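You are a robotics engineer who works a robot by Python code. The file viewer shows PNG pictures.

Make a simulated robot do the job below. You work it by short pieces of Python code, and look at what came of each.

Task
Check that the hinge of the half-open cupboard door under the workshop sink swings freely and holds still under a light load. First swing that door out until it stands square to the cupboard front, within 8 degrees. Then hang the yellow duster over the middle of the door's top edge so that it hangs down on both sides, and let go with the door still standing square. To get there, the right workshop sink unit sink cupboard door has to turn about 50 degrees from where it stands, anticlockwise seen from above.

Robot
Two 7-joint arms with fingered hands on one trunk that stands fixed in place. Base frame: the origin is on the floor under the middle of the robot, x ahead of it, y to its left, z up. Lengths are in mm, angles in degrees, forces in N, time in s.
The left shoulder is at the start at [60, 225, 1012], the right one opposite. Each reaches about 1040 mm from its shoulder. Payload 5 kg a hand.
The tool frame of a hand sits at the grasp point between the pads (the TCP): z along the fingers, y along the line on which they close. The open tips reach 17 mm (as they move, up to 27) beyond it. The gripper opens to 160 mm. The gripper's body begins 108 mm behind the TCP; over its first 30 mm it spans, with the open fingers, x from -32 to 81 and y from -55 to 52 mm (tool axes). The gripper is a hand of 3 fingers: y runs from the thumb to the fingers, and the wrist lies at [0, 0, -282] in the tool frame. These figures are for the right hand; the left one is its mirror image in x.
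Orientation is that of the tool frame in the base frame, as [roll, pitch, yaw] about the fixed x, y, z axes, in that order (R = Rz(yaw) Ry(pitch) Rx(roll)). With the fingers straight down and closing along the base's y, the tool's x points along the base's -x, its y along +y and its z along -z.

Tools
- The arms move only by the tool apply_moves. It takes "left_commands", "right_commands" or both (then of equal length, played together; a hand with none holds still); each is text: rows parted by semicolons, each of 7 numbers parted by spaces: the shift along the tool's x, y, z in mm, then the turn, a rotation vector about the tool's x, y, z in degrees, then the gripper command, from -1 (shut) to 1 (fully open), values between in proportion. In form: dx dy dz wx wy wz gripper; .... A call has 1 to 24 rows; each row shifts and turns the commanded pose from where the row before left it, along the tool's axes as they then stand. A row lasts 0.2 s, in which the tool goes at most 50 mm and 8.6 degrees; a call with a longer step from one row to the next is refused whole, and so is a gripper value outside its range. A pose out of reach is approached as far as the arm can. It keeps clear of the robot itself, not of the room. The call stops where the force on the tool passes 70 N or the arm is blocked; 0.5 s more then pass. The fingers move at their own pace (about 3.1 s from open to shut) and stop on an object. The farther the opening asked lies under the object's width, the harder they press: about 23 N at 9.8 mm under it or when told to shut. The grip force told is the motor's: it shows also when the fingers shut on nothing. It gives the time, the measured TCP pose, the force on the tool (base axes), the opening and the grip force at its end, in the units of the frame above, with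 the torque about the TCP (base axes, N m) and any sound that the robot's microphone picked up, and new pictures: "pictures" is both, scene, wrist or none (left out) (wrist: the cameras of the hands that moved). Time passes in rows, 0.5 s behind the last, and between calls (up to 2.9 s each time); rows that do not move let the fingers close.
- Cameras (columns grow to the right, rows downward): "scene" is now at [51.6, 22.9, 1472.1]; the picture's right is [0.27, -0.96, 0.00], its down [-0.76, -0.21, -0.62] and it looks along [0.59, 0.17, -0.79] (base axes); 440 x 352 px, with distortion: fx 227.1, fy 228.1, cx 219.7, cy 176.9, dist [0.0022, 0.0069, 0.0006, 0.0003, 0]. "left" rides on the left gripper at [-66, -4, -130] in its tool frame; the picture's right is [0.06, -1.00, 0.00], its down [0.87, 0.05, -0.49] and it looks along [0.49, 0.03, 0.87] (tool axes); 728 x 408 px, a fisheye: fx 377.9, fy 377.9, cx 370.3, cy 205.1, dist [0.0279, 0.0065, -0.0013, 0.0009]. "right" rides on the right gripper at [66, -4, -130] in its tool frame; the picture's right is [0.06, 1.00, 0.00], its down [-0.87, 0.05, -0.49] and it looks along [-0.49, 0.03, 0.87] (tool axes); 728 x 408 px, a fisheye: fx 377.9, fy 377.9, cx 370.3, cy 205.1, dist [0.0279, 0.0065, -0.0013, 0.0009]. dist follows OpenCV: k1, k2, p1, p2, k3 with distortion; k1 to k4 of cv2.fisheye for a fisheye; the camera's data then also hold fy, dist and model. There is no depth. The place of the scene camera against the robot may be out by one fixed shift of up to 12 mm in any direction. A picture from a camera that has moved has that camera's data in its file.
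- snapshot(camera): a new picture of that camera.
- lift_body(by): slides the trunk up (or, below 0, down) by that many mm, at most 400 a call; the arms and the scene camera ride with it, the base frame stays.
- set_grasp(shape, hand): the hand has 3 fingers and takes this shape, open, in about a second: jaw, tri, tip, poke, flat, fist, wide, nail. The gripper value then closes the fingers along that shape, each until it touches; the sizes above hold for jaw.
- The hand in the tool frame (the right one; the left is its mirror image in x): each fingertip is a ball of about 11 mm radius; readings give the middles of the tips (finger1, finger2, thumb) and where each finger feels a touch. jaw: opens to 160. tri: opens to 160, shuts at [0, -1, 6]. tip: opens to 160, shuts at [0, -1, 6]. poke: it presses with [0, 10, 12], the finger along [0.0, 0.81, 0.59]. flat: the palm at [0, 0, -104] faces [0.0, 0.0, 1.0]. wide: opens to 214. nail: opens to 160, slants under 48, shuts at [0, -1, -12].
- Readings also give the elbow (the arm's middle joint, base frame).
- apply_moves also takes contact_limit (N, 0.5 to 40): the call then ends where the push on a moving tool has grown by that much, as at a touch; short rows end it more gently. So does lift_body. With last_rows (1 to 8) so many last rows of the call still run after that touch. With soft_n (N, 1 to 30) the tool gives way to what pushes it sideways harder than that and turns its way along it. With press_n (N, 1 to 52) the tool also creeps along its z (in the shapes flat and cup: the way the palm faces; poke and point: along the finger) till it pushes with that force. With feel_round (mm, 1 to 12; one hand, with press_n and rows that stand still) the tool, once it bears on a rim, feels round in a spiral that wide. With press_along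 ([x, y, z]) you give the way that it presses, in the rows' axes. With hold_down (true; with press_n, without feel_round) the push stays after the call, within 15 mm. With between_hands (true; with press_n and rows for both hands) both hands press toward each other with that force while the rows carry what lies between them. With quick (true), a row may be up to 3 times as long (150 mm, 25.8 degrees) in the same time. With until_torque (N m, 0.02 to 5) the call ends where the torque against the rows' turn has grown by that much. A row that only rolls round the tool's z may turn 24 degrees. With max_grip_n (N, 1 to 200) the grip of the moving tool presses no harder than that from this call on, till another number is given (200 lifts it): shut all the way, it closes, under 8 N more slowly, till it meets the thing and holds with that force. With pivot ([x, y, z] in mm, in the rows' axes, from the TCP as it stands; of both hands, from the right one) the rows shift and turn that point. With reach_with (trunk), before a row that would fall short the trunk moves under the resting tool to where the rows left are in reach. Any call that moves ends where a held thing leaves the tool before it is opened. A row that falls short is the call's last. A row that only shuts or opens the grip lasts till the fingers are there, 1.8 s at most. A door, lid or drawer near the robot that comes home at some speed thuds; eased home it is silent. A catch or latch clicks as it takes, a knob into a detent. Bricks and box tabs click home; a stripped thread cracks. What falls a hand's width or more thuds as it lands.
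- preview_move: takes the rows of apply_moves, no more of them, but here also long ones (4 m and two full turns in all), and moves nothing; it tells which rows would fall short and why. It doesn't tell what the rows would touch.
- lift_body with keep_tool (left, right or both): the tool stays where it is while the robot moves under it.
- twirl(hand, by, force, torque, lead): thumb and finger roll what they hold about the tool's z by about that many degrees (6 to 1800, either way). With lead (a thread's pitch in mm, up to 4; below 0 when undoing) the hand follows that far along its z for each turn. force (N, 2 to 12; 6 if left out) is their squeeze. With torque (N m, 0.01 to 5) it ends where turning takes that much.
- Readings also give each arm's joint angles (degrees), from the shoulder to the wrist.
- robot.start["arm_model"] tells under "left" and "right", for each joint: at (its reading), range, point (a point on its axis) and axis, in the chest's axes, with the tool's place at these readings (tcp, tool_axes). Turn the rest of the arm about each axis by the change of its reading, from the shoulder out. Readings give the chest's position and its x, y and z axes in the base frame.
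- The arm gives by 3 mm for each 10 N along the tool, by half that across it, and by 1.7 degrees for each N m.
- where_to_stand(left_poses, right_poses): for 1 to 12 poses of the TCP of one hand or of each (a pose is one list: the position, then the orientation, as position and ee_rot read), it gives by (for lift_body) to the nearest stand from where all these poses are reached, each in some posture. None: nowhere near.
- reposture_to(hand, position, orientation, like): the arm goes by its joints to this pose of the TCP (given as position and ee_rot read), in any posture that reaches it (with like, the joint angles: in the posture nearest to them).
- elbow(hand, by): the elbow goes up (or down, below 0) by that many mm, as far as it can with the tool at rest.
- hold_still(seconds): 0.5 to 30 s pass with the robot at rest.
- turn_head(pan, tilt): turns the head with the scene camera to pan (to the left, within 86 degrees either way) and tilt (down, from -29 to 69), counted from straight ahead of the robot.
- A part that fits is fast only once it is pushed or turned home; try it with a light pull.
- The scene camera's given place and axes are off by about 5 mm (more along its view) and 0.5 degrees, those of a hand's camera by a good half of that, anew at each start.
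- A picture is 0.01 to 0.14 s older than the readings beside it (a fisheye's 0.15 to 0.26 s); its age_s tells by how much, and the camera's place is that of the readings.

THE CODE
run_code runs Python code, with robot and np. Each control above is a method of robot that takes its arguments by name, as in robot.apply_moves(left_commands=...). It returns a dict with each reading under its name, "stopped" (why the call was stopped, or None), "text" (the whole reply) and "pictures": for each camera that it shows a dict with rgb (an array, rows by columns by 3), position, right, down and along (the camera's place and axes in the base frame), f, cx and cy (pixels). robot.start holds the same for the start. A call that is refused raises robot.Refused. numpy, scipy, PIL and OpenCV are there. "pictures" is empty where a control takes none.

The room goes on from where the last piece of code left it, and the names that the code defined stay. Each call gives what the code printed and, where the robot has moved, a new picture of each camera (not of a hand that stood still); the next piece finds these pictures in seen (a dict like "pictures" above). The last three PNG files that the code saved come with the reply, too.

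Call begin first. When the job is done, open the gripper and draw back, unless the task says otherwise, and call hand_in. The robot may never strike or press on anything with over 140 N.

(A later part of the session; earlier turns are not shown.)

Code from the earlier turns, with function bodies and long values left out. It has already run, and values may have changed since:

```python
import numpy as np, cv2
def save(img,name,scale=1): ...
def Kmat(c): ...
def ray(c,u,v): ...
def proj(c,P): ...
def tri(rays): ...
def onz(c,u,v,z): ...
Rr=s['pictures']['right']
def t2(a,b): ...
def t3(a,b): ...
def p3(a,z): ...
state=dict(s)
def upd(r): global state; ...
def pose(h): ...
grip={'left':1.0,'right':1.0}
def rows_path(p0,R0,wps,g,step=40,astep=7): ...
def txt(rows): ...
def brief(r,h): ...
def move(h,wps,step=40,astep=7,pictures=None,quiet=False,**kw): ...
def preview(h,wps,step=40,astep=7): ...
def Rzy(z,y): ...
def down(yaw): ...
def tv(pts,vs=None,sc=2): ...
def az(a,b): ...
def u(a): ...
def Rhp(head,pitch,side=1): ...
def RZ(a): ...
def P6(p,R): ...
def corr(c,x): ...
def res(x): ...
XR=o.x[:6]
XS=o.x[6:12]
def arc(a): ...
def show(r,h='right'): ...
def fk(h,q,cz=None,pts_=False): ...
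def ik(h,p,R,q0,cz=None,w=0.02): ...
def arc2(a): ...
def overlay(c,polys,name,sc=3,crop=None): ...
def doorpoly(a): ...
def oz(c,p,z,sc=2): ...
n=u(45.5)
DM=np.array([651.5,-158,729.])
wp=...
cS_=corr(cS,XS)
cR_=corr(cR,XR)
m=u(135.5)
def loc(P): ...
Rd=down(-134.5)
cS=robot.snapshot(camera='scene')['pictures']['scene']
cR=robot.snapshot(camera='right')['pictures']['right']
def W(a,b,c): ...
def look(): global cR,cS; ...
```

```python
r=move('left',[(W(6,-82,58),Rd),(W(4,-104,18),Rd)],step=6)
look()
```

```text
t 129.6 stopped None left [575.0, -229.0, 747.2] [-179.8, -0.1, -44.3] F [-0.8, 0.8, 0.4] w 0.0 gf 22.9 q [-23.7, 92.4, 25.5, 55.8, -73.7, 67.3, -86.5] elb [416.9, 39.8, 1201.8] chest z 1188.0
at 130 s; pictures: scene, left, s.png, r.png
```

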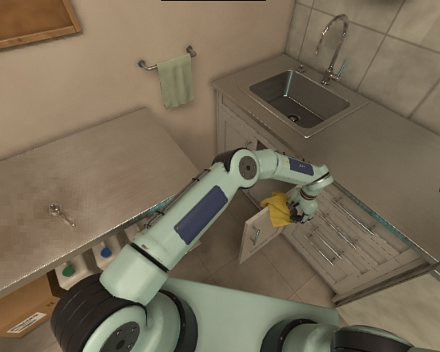

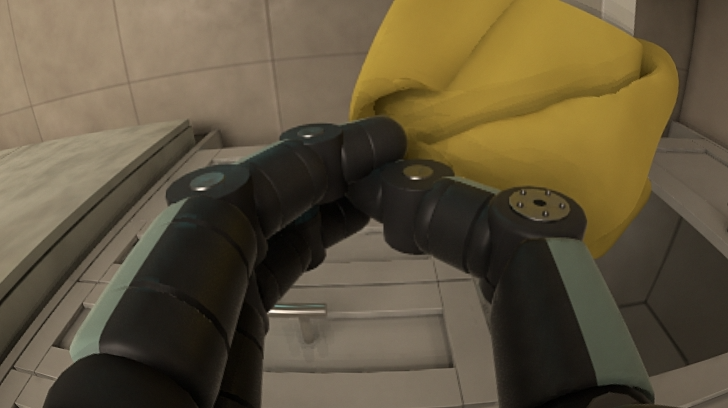

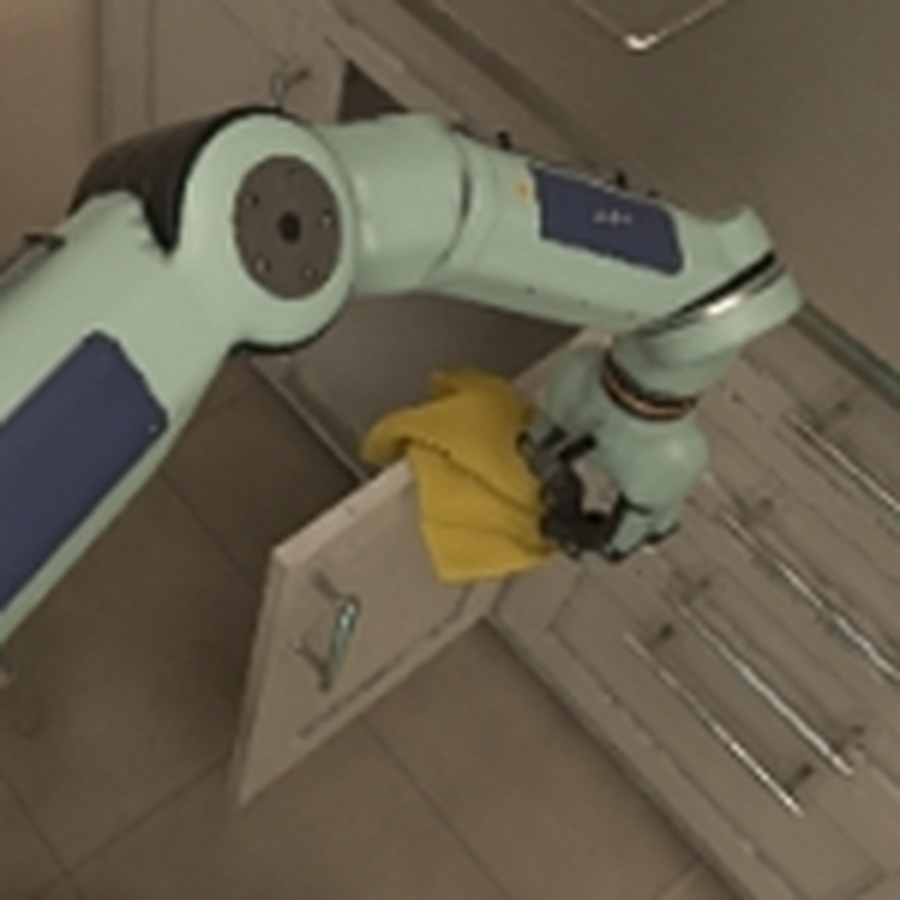

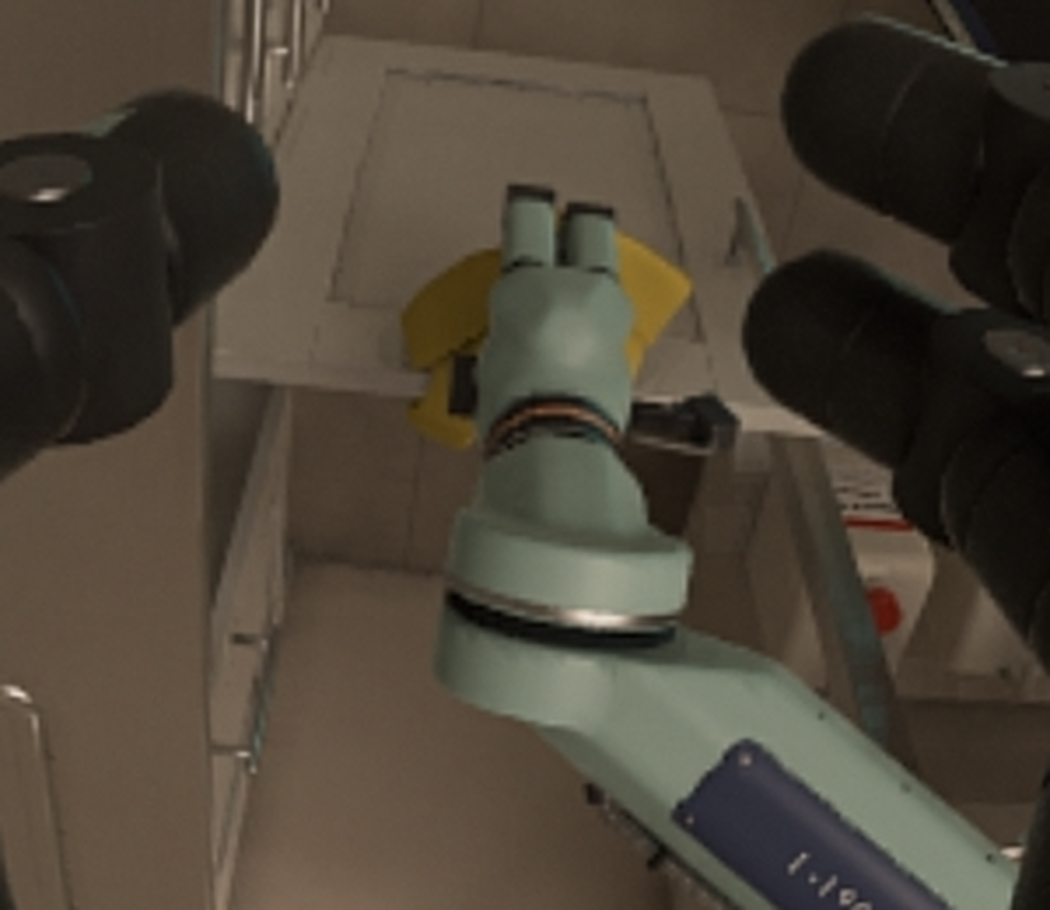

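```python
r=move('left',[(W(3,-103,-10),Rd),(W(2,-92,-38),Rd)],step=5)
print(loc(pose('left')[0]))
look()
```

```text
t 135.5 stopped None left [586.2, -221.8, 690.8] [179.8, 0.2, -44.7] F [-0.2, -0.3, -0.7] w 0.0 gf 23.0 q [-23.0, 99.8, 24.6, 46.9, -72.7, 66.3, -91.6] elb [412.2, 33.0, 1147.2] chest z 1188.0
[  1.9 -91.3 -38.2]
at 136 s; pictures: scene, left, s.png, r.png
```

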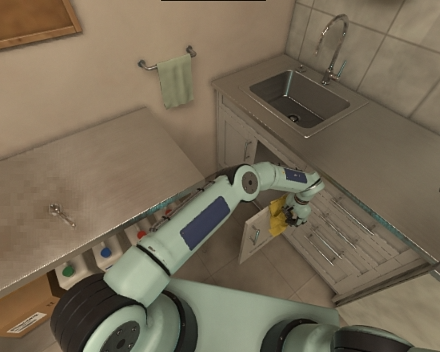

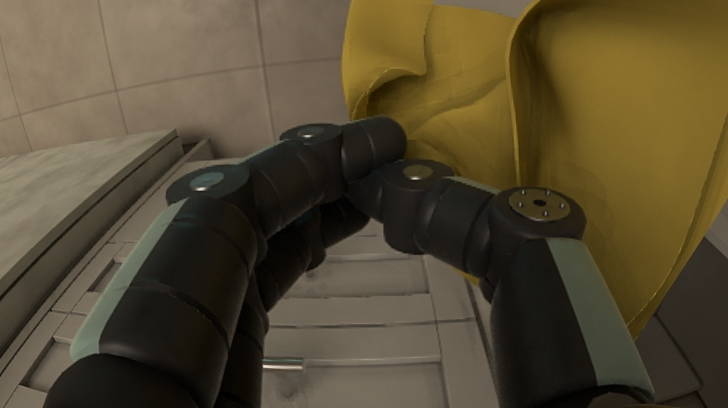

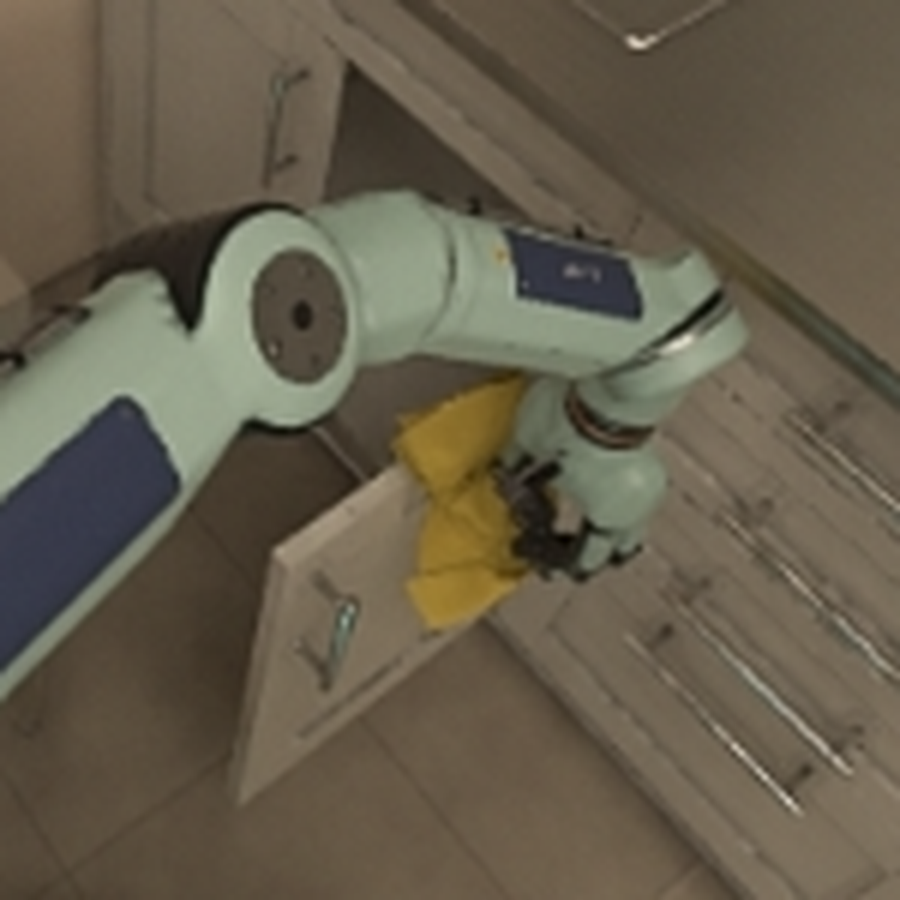

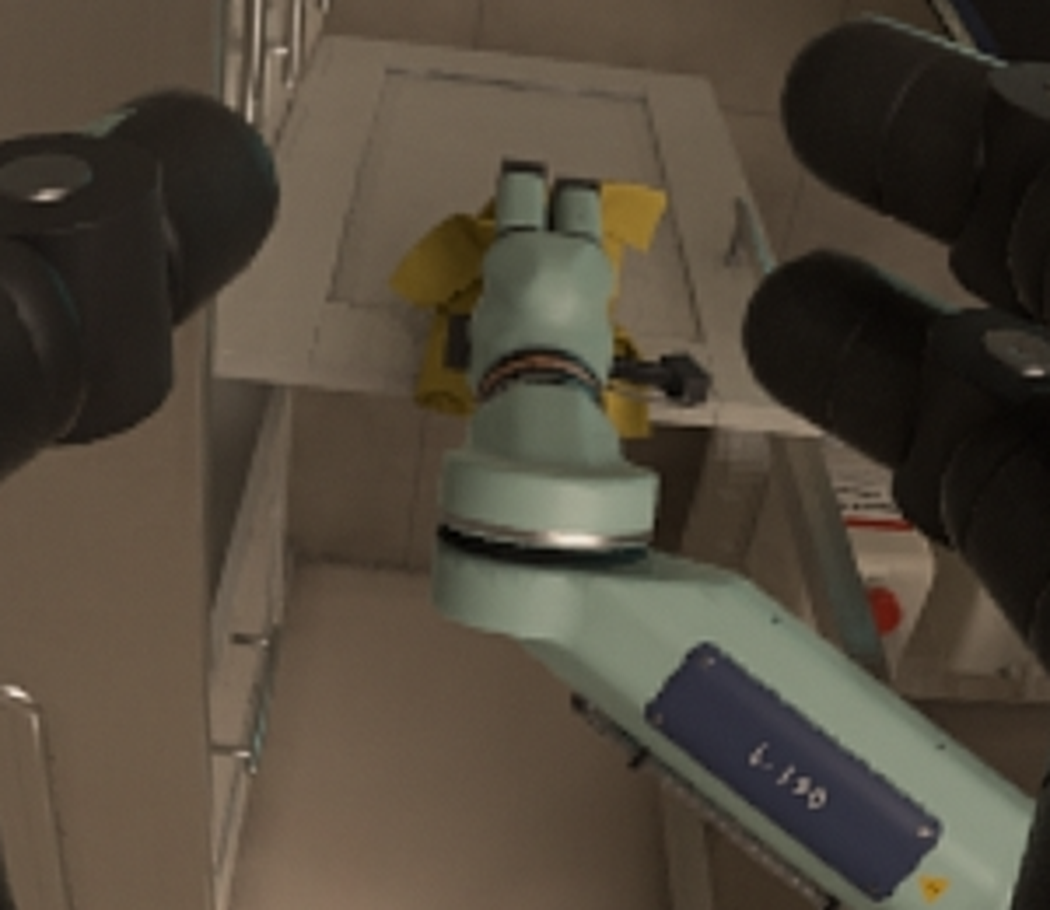

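```python
def cam_at(p,R,h='right'):
    c=dict(Rr);sx=1 if h=='right' else -1
    c['position']=p+R.apply([66*sx,-4,-130]);c['right']=R.apply([.0621,.9981*sx,0]);c['down']=R.apply([-.8694*sx,.0537,.4913]);c['along']=R.apply([-.4904*sx,.0313,.871]);return c
cands=[]
for yaw in (-90,-110,-135):
  for tilt in (10,20):
    z=np.array([0,0,-np.cos(np.radians(tilt))])+u(20)*np.sin(np.radians(tilt))
    Rv=Rzy(z,u(yaw))
    for pos in (W(-40,200,330),W(-80,170,330)):
        c=cam_at(pos,Rv);q,e=ik('right',pos,Rv,np.array([-10,55,10,55,-60,90,100.]))
        print(yaw,tilt,pos.round(),loc(c['position']).round(),proj(c,[W(0,20,0),W(0,20,-130)]).round().tolist(),q.round(),round(e,1))
```

```text
-90 10 [ 820.  -43. 1059.] [-74. 228. 469.] [[435.0, 483.0], [426.0, 473.0]] [-13.  69.  13.  32. -59.  92.  84.] 0.0
-90 10 [ 828.  -93. 1059.] [-114.  198.  469.] [[404.0, 485.0], [401.0, 475.0]] [ -9.  67.  13.  33. -59.  91.  81.] 0.0
-90 20 [ 820.  -43. 1059.] [-63. 206. 474.] [[441.0, 497.0], [433.0, 489.0]] [ -7.  58.  18.  58. -58.  66. 103.] 0.0
-90 20 [ 828.  -93. 1059.] [-103.  176.  474.] [[410.0, 499.0], [408.0, 490.0]] [ -3.  56.  19.  58. -57.  66.  99.] 0.0
-110 10 [ 820.  -43. 1059.] [-88. 210. 467.] [[480.0, 469.0], [467.0, 461.0]] [-13.  69.  12.  32. -58.  92. 104.] 0.0
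-110 10 [ 828.  -93. 1059.] [-128.  180.  467.] [[450.0, 476.0], [442.0, 467.0]] [ -9.  67.  12.  33. -57.  91. 101.] 0.0
-110 20 [ 820.  -43. 1059.] [-77. 190. 471.] [[497.0, 481.0], [485.0, 475.0]] [ -8.  58.  16.  58. -55.  65. 121.] 0.0
-110 20 [ 828.  -93. 1059.] [-117.  160.  471.] [[465.0, 488.0], [460.0, 480.0]] [ -4.  56.  16.  58. -54.  65. 117.] 0.0
-135 10 [ 820.  -43. 1059.] [-96. 183. 464.] [[530.0, 441.0], [510.0, 437.0]] [-14.  69.  10.  31. -55.  92. 128.] 0.0
-135 10 [ 828.  -93. 1059.] [-136.  153.  464.] [[501.0, 455.0], [488.0, 448.0]] [-10.  67.  10.  33. -55.  91. 125.] 0.0
-135 20 [ 820.  -43. 1059.] [-86. 163. 463.] [[562.0, 447.0], [545.0, 444.0]] [-10.  57.  12.  58. -51.  64. 145.] 0.0
-135 20 [ 828.  -93. 1059.] [-126.  133.  463.] [[532.0, 462.0], [521.0, 455.0]] [ -6.  56.  12.  58. -49.  64. 141.] 0.0
at 136 s; pictures: none, as the robot has not moved
```

```python
def cam_at(p,R,h='right'):
    c=dict(Rr);sx=1 if h=='right' else -1
    c['position']=p+R.apply([66*sx,-4,-130]);c['right']=R.apply([.0621,.9981*sx,0]);c['down']=R.apply([-.8694*sx,.0537,-.4913]);c['along']=R.apply([-.4904*sx,.0313,.871]);return c
for yaw in (-90,-110,-135):
  for tilt in (10,20):
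    z=np.array([0,0,-np.cos(np.radians(tilt))])+u(20)*np.sin(np.radians(tilt))
    Rv=Rzy(z,u(yaw))
    for pos in (W(-40,200,330),W(-80,170,330)):
        c=cam_at(pos,Rv)
        print(yaw,tilt,pos.round(),proj(c,[W(0,20,0),W(0,20,-130)]).round().tolist())
def Rt(yaw,tilt,d=20): return Rzy(np.array([0,0,-np.cos(np.radians(tilt))])+u(d)*np.sin(np.radians(tilt)),u(yaw))
wr=[([600,-450,1230],Rt(40,0)),([740,-370,1180],Rt(-50,10)),([810,-200,1120],Rt(-110,15)),(W(-50,195,330),Rt(-125,15))]
preview('right',wr)
```

```text
-90 10 [ 820.  -43. 1059.] [[447.0, 231.0], [436.0, 200.0]]
-90 10 [ 828.  -93. 1059.] [[411.0, 233.0], [407.0, 202.0]]
-90 20 [ 820.  -43. 1059.] [[456.0, 279.0], [446.0, 251.0]]
-90 20 [ 828.  -93. 1059.] [[419.0, 280.0], [416.0, 252.0]]
-110 10 [ 820.  -43. 1059.] [[499.0, 200.0], [482.0, 172.0]]
-110 10 [ 828.  -93. 1059.] [[465.0, 213.0], [454.0, 183.0]]
-110 20 [ 820.  -43. 1059.] [[520.0, 246.0], [506.0, 220.0]]
-110 20 [ 828.  -93. 1059.] [[484.0, 258.0], [477.0, 230.0]]
-135 10 [ 820.  -43. 1059.] [[549.0, 139.0], [525.0, 118.0]]
-135 10 [ 828.  -93. 1059.] [[521.0, 165.0], [503.0, 140.0]]
-135 20 [ 820.  -43. 1059.] [[587.0, 175.0], [567.0, 155.0]]
-135 20 [ 828.  -93. 1059.] [[557.0, 200.0], [543.0, 175.0]]
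every row is in reach
right fingertips at the last pose, as now bent (base frame): [[816.0, -92.0, 1048.0], [791.0, -75.0, 1044.0], [845.0, -19.0, 1064.0]]
at 139 s; pictures: scene
```

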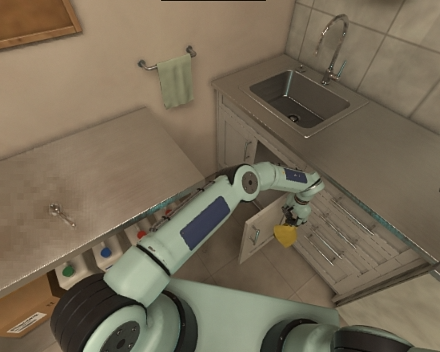

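```python
look()
cL=robot.snapshot(camera='left')['pictures']['left'];save(cL['rgb'],'l.png',1.5)
```

```text
at 142 s; pictures: s.png, r.png, l.png
```

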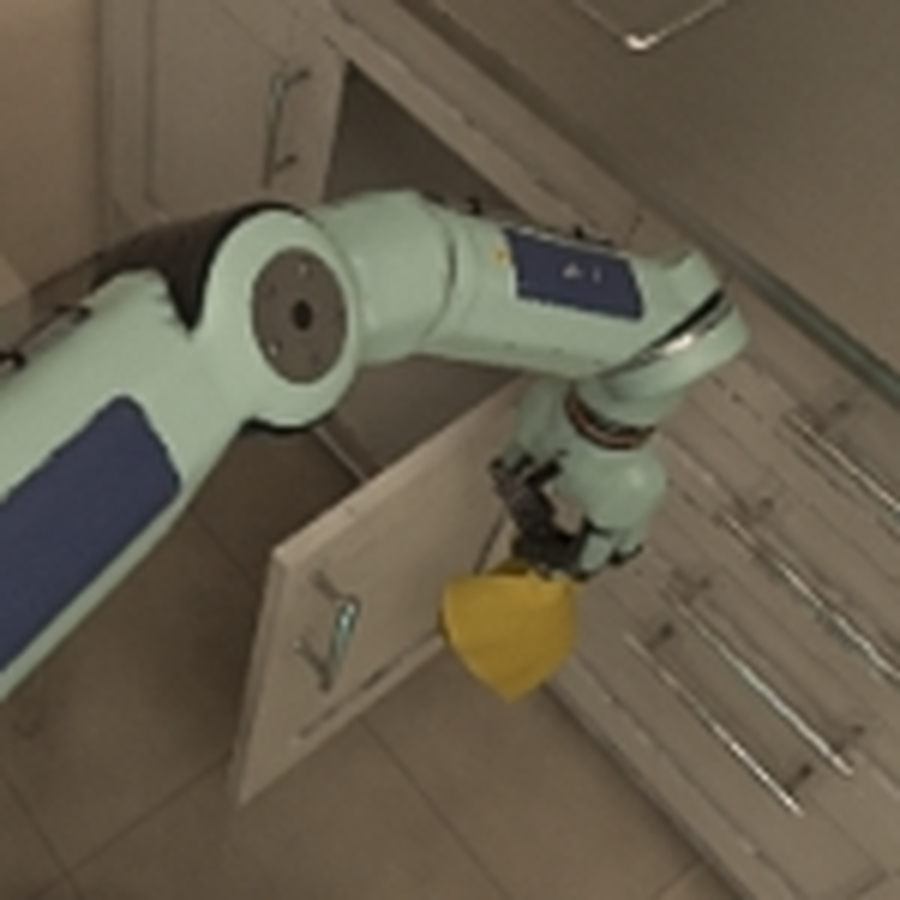

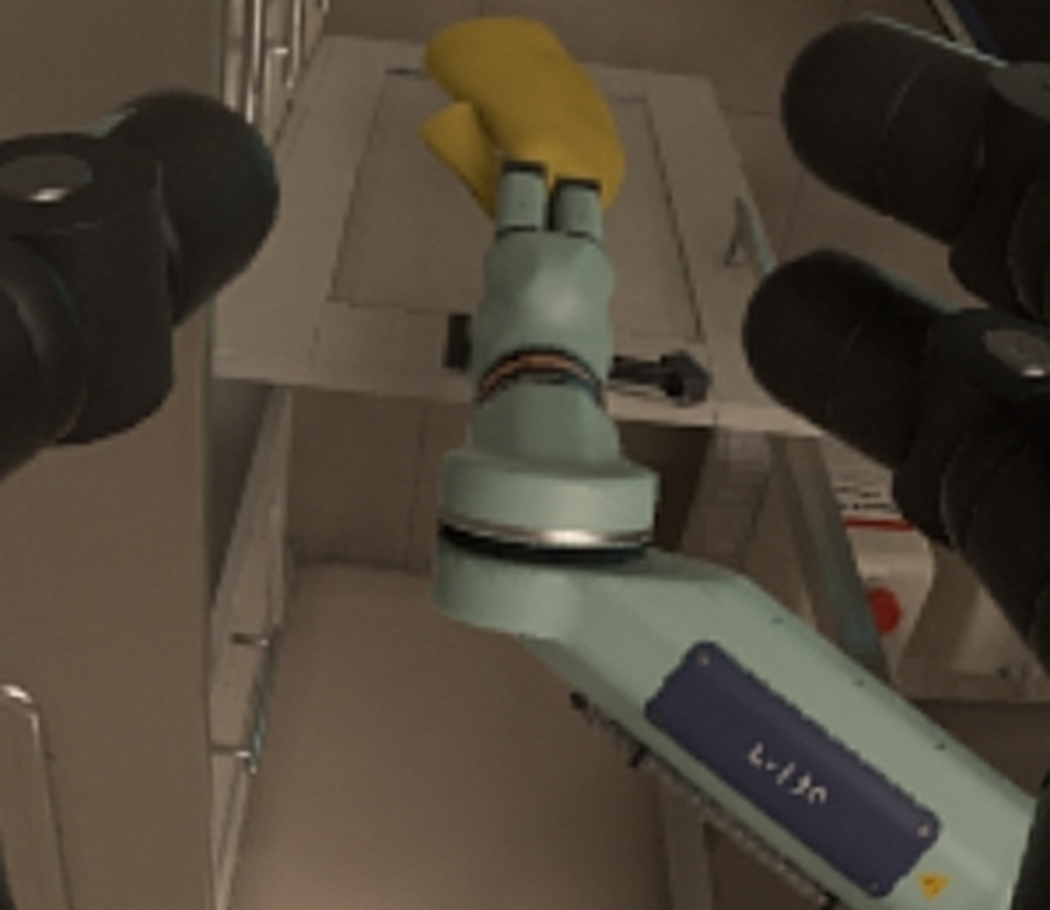

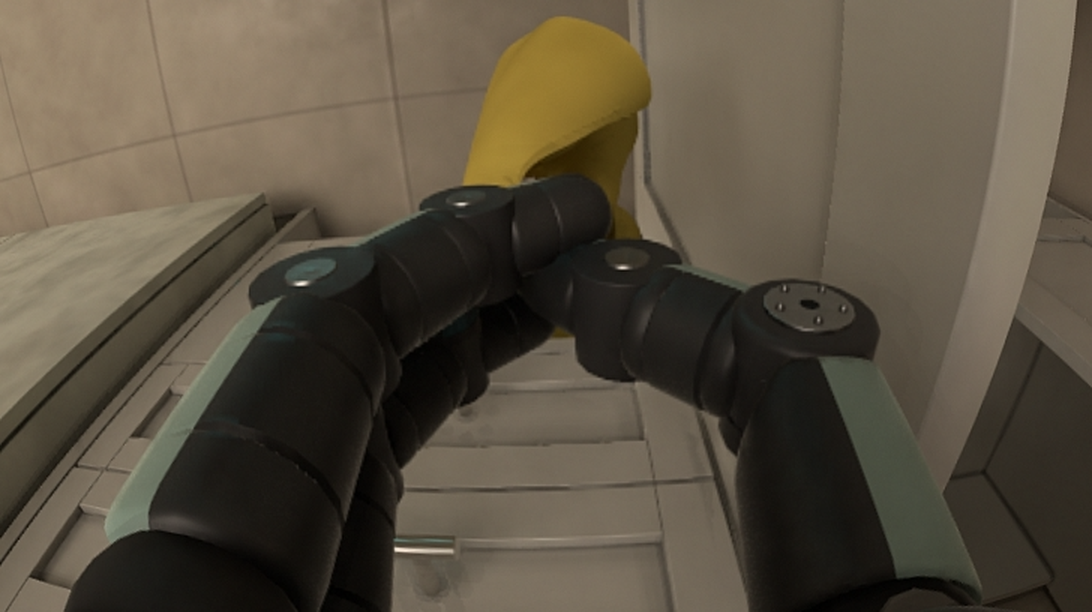

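```python
TC=np.array([600,181,901.]);tm=u(134.7);tn=u(44.7)
def T(a,b,c): return TC+tm*a+tn*b+np.array([0,0,c])
Rl=down(-132)
wl=[(W(0,-92,300),Rd),([590,60,1190],Rl),(T(175,285,290),Rl),(T(175,275,235),Rl),(T(175,150,60),Rl),(T(175,85,30),Rl)]
preview('left',wl)
```

```text
left hand would fall short: row 3, 4 (row 3: joint 7 at its end (1 is at the shoulder); short by 33.0 mm and 0.0 degrees; another posture of the arm reaches the last pose; with reach_with the robot looks for a place from which the rows are in reach)
left fingertips at the last pose, as now bent (base frame): [[529.0, 379.0, 927.0], [541.0, 348.0, 921.0], [538.0, 366.0, 928.0]]
at 145 s; pictures: scene
```

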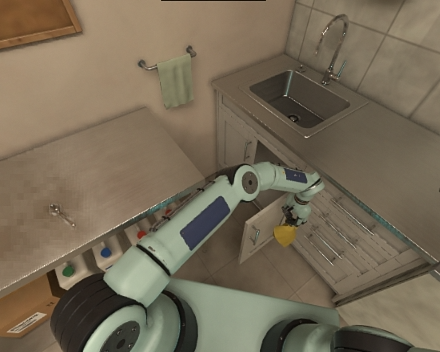

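```python
wl=[(W(0,-92,300),Rd),([590,60,1190],down(-125)),(T(175,270,285),down(-116)),(T(175,262,235),down(-120)),(T(175,150,60),down(-132)),(T(175,85,30),down(-135))]
p0,R0=pose('left')
preview('left',wl)
q=np.array(state['left_joint angles'])
for w in wl:
    q,e=ik('left',np.array(w[0],float),w[1],q);print(q.round(),round(e,1))
```

```text
every row is in reach
left fingertips at the last pose, as now bent (base frame): [[529.0, 379.0, 927.0], [541.0, 348.0, 921.0], [538.0, 367.0, 928.0]]
[ -29.   70.   28.   56.  -69.   92. -102.] 0.0
[  -8.   35.   27.   82.  -62.   97. -112.] 0.0
[  22.   39.   16.   48.  -66.  111. -163.] 0.0
[  25.   38.   19.   58.  -62.  100. -158.] 0.0
[  34.   35.   24.   97.  -60.   62. -136.] 0.0
[  33.   33.   23.  110.  -62.   53. -125.] 0.0
at 148 s; pictures: scene
```

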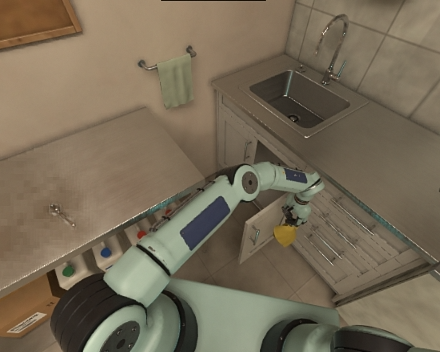

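```python
r=move('left',[(W(0,-110,0),Rd),(W(0,-110,300),Rd)]+wl[1:3],step=18,astep=5)
cS=robot.snapshot(camera='scene')['pictures']['scene']
save(cS['rgb'][40:240,40:240],'s.png',5)
```

```text
t 165.2 stopped None left [668.7, 495.4, 1182.3] [179.8, -0.2, -25.9] F [0.4, 0.6, -0.6] w 0.0 gf 22.8 q [22.5, 38.8, 17.2, 48.9, -65.6, 109.5, -161.4] elb [322.5, 412.1, 1432.7] chest z 1191.2
at 165 s; pictures: scene, left, s.png
```

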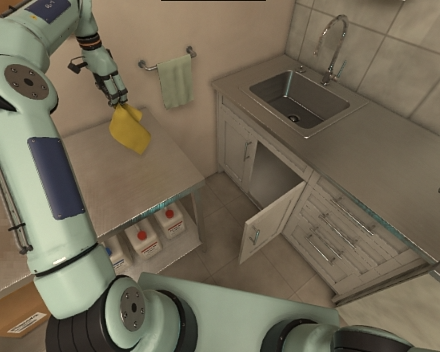

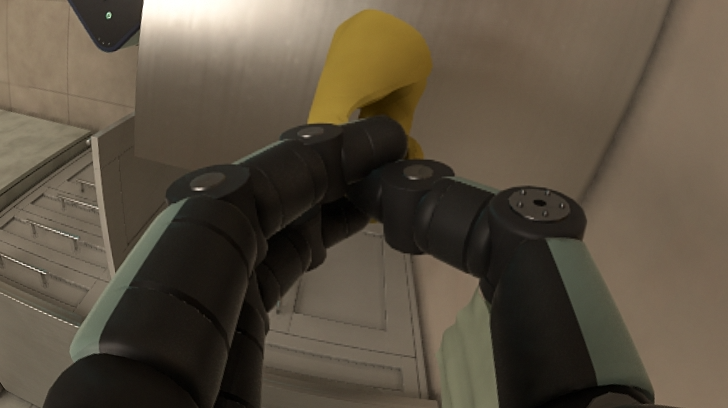

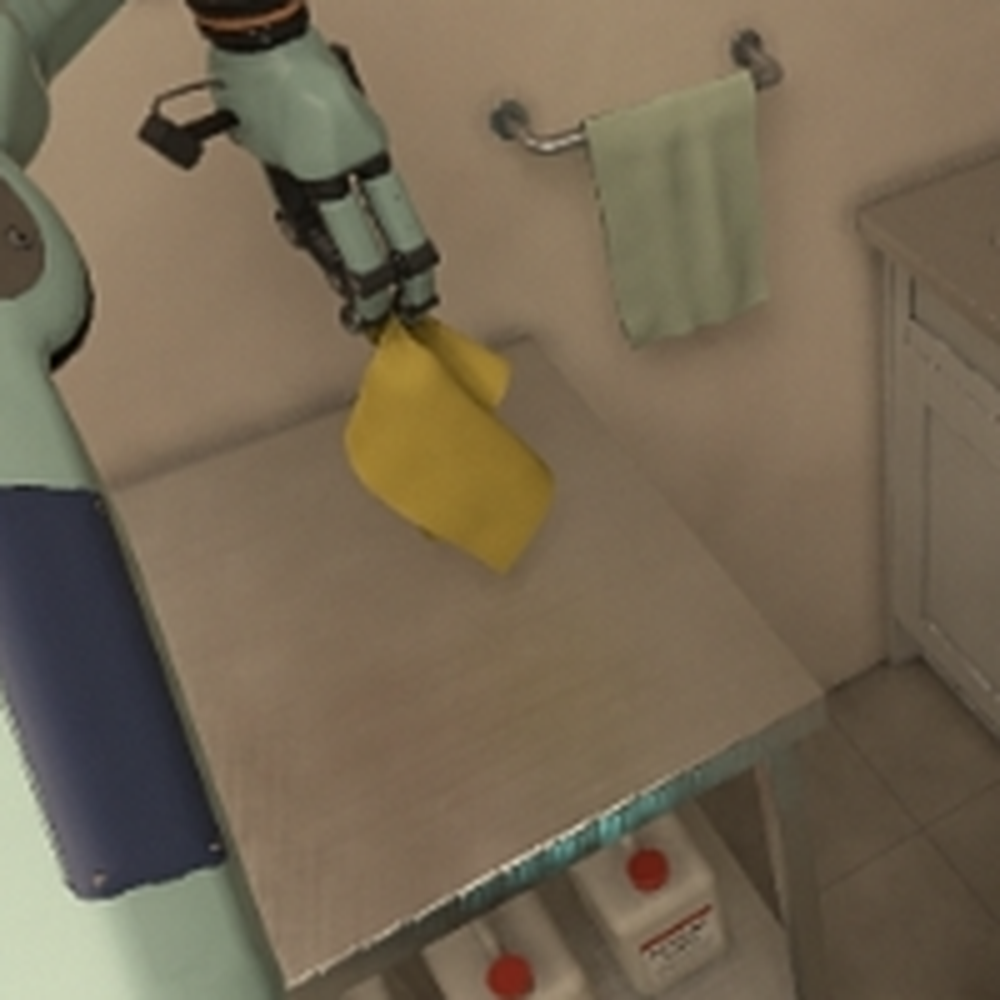

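```python
r=move('left',[(T(175,255,235),down(-120)),(T(175,190,130),down(-130))],step=8,astep=3)
cS=robot.snapshot(camera='scene')['pictures']['scene'];save(cS['rgb'][60:260,40:240],'s0.png',4)
r=move('left',[(T(175,140,60),down(-134)),(T(175,95,32),down(-135))],step=8,astep=3)
cS=robot.snapshot(camera='scene')['pictures']['scene'];save(cS['rgb'][60:260,40:240],'s.png',4)
```

```text
t 173.2 stopped None left [611.2, 439.6, 1029.1] [180.0, 0.4, -40.0] F [0.0, 1.0, 0.5] w 0.0 gf 23.4 q [32.7, 34.0, 24.8, 86.3, -59.0, 74.9, -145.1] elb [284.5, 448.5, 1444.8] chest z 1192.5
t 177.4 stopped None left [545.3, 373.6, 934.8] [-180.0, -0.4, -45.1] F [-0.1, 0.0, -0.3] w 0.0 gf 23.1 q [34.0, 34.1, 24.6, 108.1, -62.6, 53.8, -126.9] elb [279.8, 452.6, 1438.6] chest z 1192.0
at 177 s; pictures: scene, left, s0.png, s.png
```

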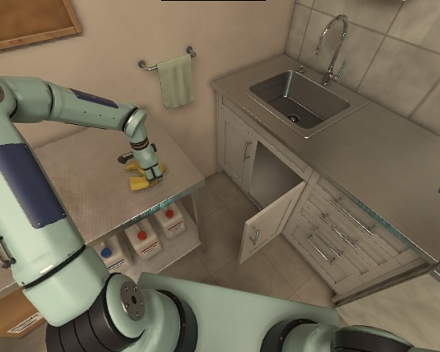

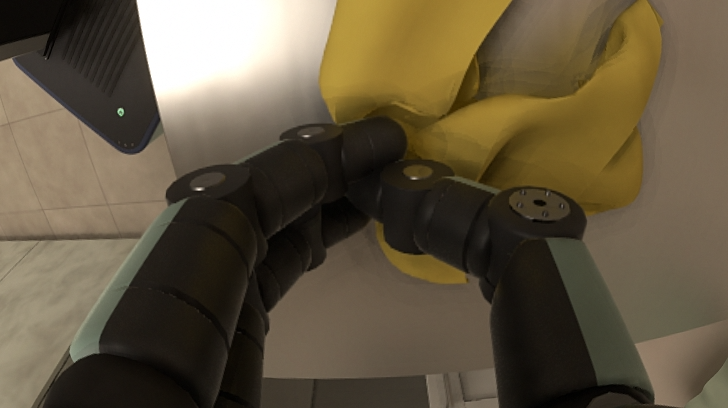

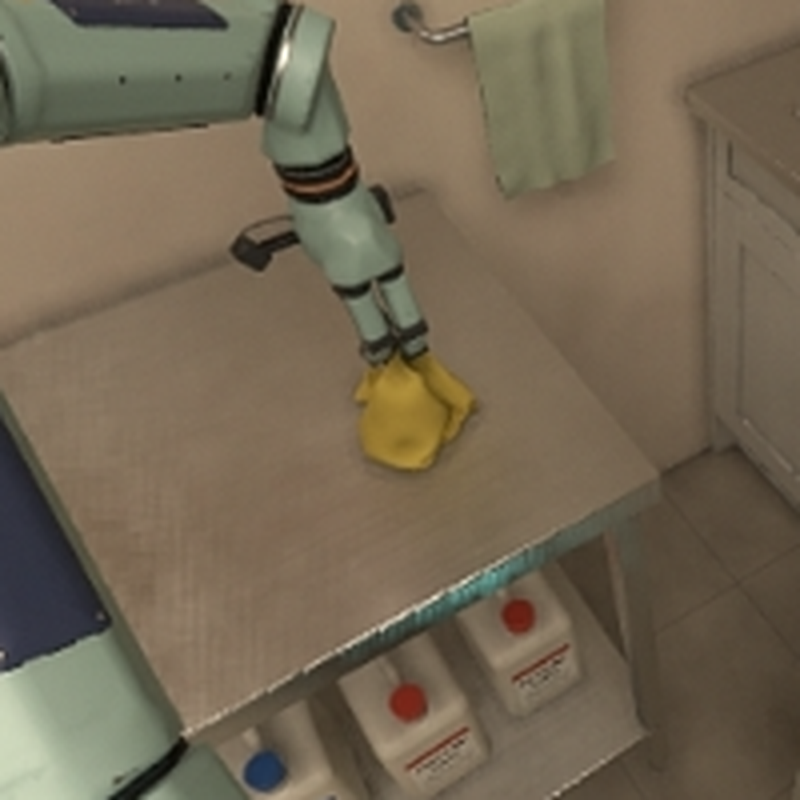

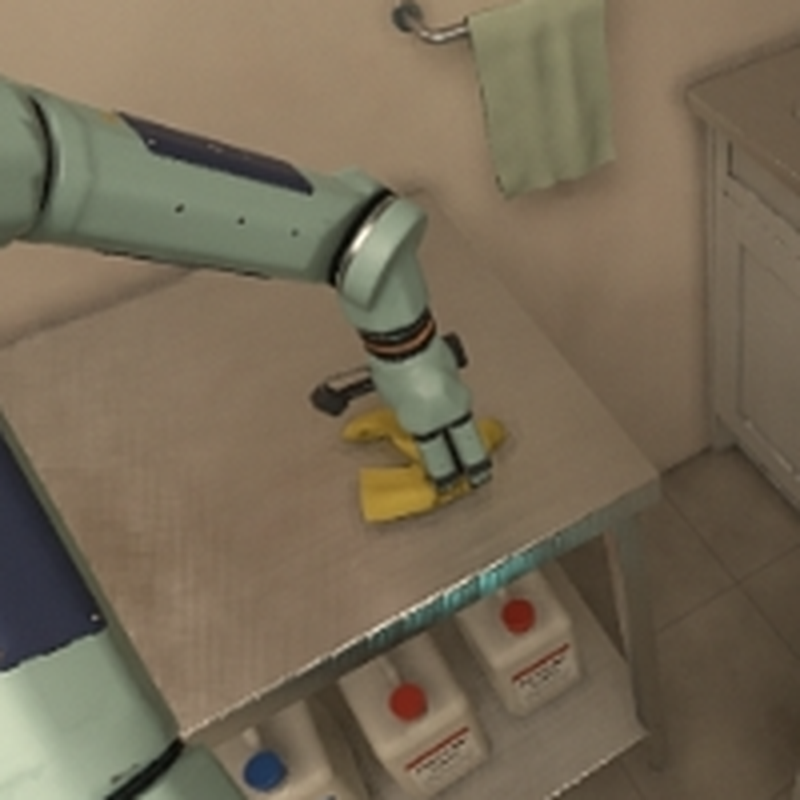

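```python
r=upd(robot.apply_moves(left_commands='0 0 0 0 0 0 -0.45; 0 0 0 0 0 0 -0.45')); grip['left']=-0.45
r=move('left',[(T(175,95,110),down(-135))],step=10)
grip['left']=1
r=move('left',[(T(230,150,200),down(-125))],step=15)
r=upd(robot.hold_still(seconds=2))
cS=robot.snapshot(camera='scene')['pictures']['scene'];save(cS['rgb'][110:230,90:210],'s.png',7)
cL=robot.snapshot(camera='left')['pictures']['left'];save(cL['rgb'],'l.png',2)
```

```text
t 183.8 stopped None left [545.9, 371.6, 1010.5] [-179.7, 0.0, -45.0] F [-0.2, -0.3, 1.0] w 45.9 gf 0.1 q [33.1, 27.0, 27.3, 106.6, -58.2, 62.6, -134.2] elb [249.5, 434.8, 1477.1] chest z 1192.0
t 185.8 stopped None left [544.5, 451.0, 1101.0] [179.6, 0.2, -34.9] F [-0.7, -0.3, 0.2] w 158.4 gf 0.0 q [36.9, 20.9, 26.1, 94.8, -53.3, 77.4, -146.2] elb [211.9, 436.0, 1501.0] chest z 1192.0
at 188 s; pictures: scene, left, s.png, l.png
```

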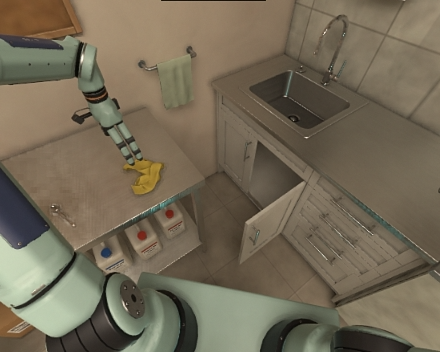

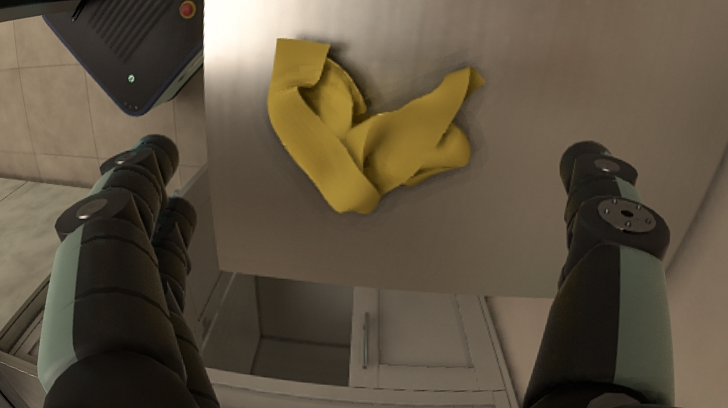

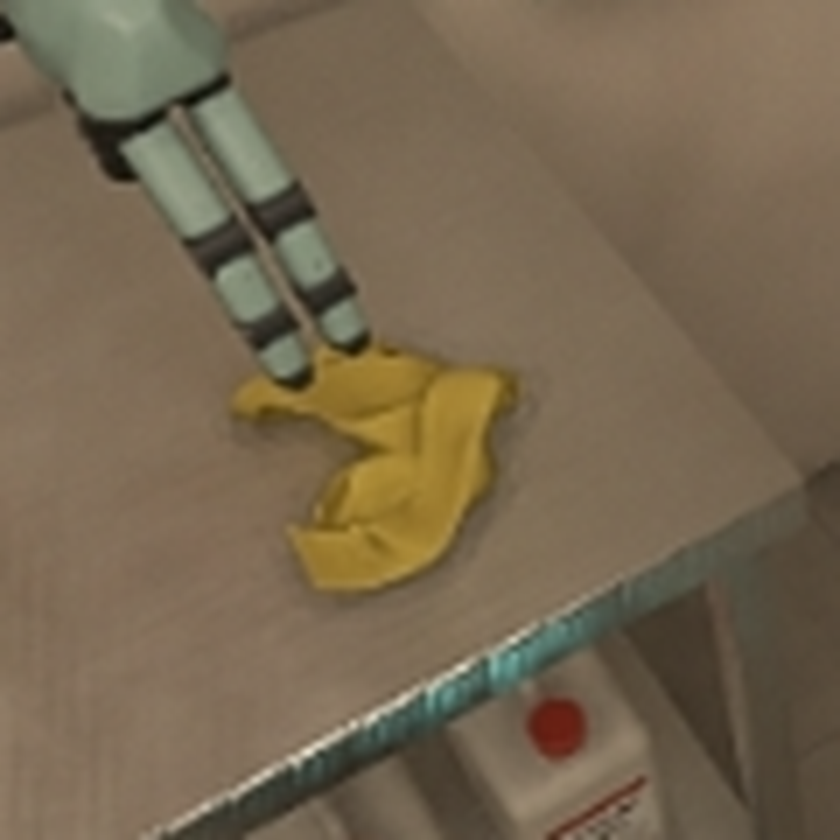

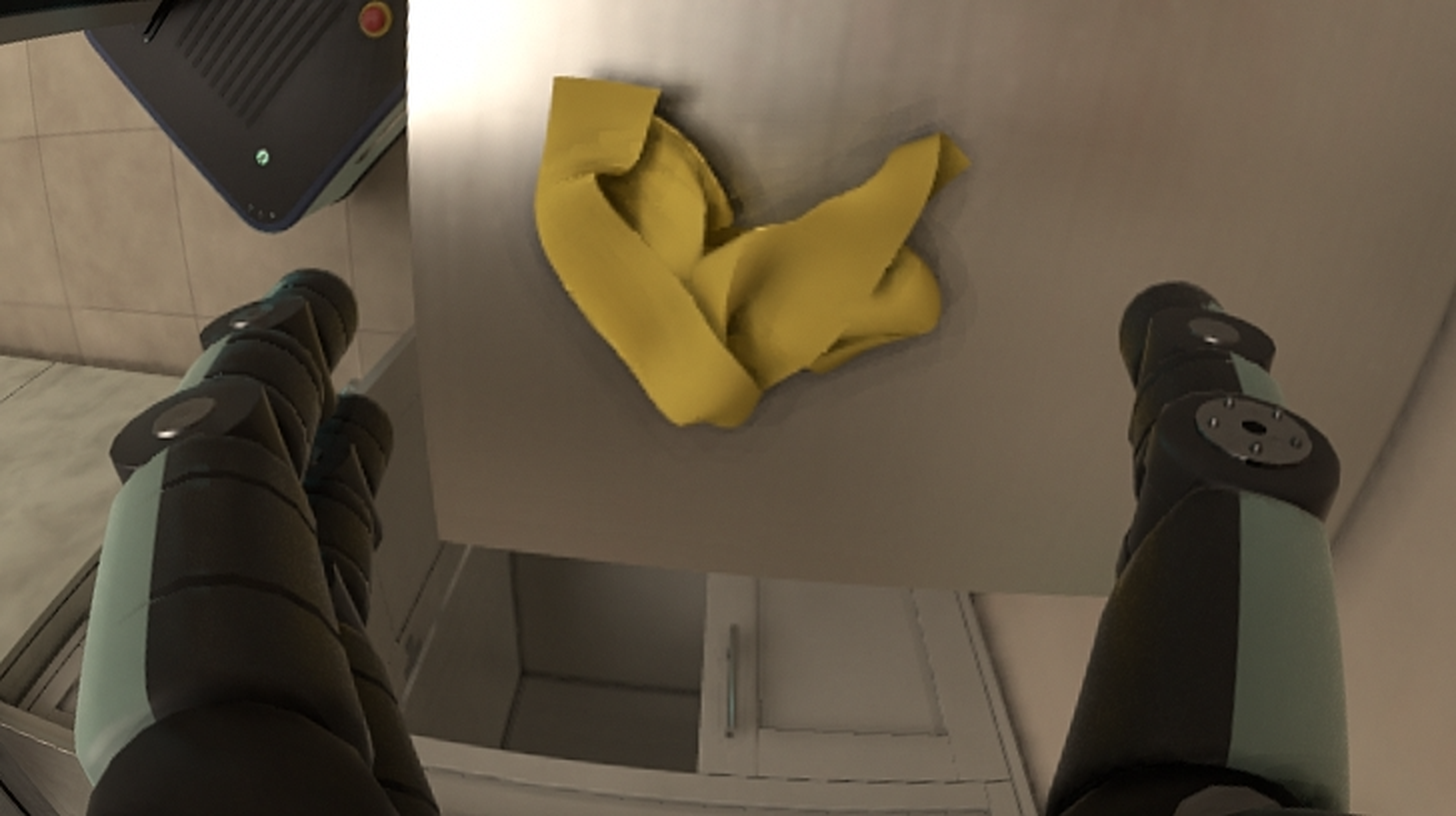

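```python
cv=[cL]
r=move('left',[(T(170,140,120),down(-125))],step=20)
cv.append(robot.snapshot(camera='left')['pictures']['left']);save(cv[-1]['rgb'][:330,140:600],'l1.png',3)
r=move('left',[(T(150,150,130),down(-45))],step=20,astep=6)
cv.append(robot.snapshot(camera='left')['pictures']['left']);save(cv[-1]['rgb'][:330,140:600],'l2.png',3)
r=move('left',[(T(110,140,130),down(45))],step=20,astep=6)
cv.append(robot.snapshot(camera='left')['pictures']['left']);save(cv[-1]['rgb'][:330,140:600],'l3.png',3)
```

```text
t 189.4 stopped None left [581.0, 400.6, 1020.4] [-179.8, -0.2, -34.9] F [-0.8, -0.4, -0.2] w 159.9 gf 0.0 q [32.5, 30.2, 25.9, 97.0, -57.8, 68.1, -131.7] elb [266.3, 444.3, 1463.5] chest z 1191.5
t 192.5 stopped None left [599.4, 391.3, 1031.7] [-179.9, -0.3, 45.2] F [-0.4, 0.5, 0.4] w 159.9 gf 0.1 q [22.5, 30.4, 14.9, 92.9, -51.6, 68.5, -55.7] elb [281.4, 410.9, 1471.5] chest z 1191.9
t 195.9 stopped None left [621.0, 358.5, 1030.1] [-179.9, -0.1, 135.0] F [-0.3, -0.1, -0.3] w 159.9 gf 0.1 q [7.6, 32.7, -1.3, 89.7, -41.3, 66.7, 30.7] elb [307.7, 363.4, 1477.4] chest z 1191.9
at 196 s; pictures: scene, left, l1.png, l2.png, l3.png
```

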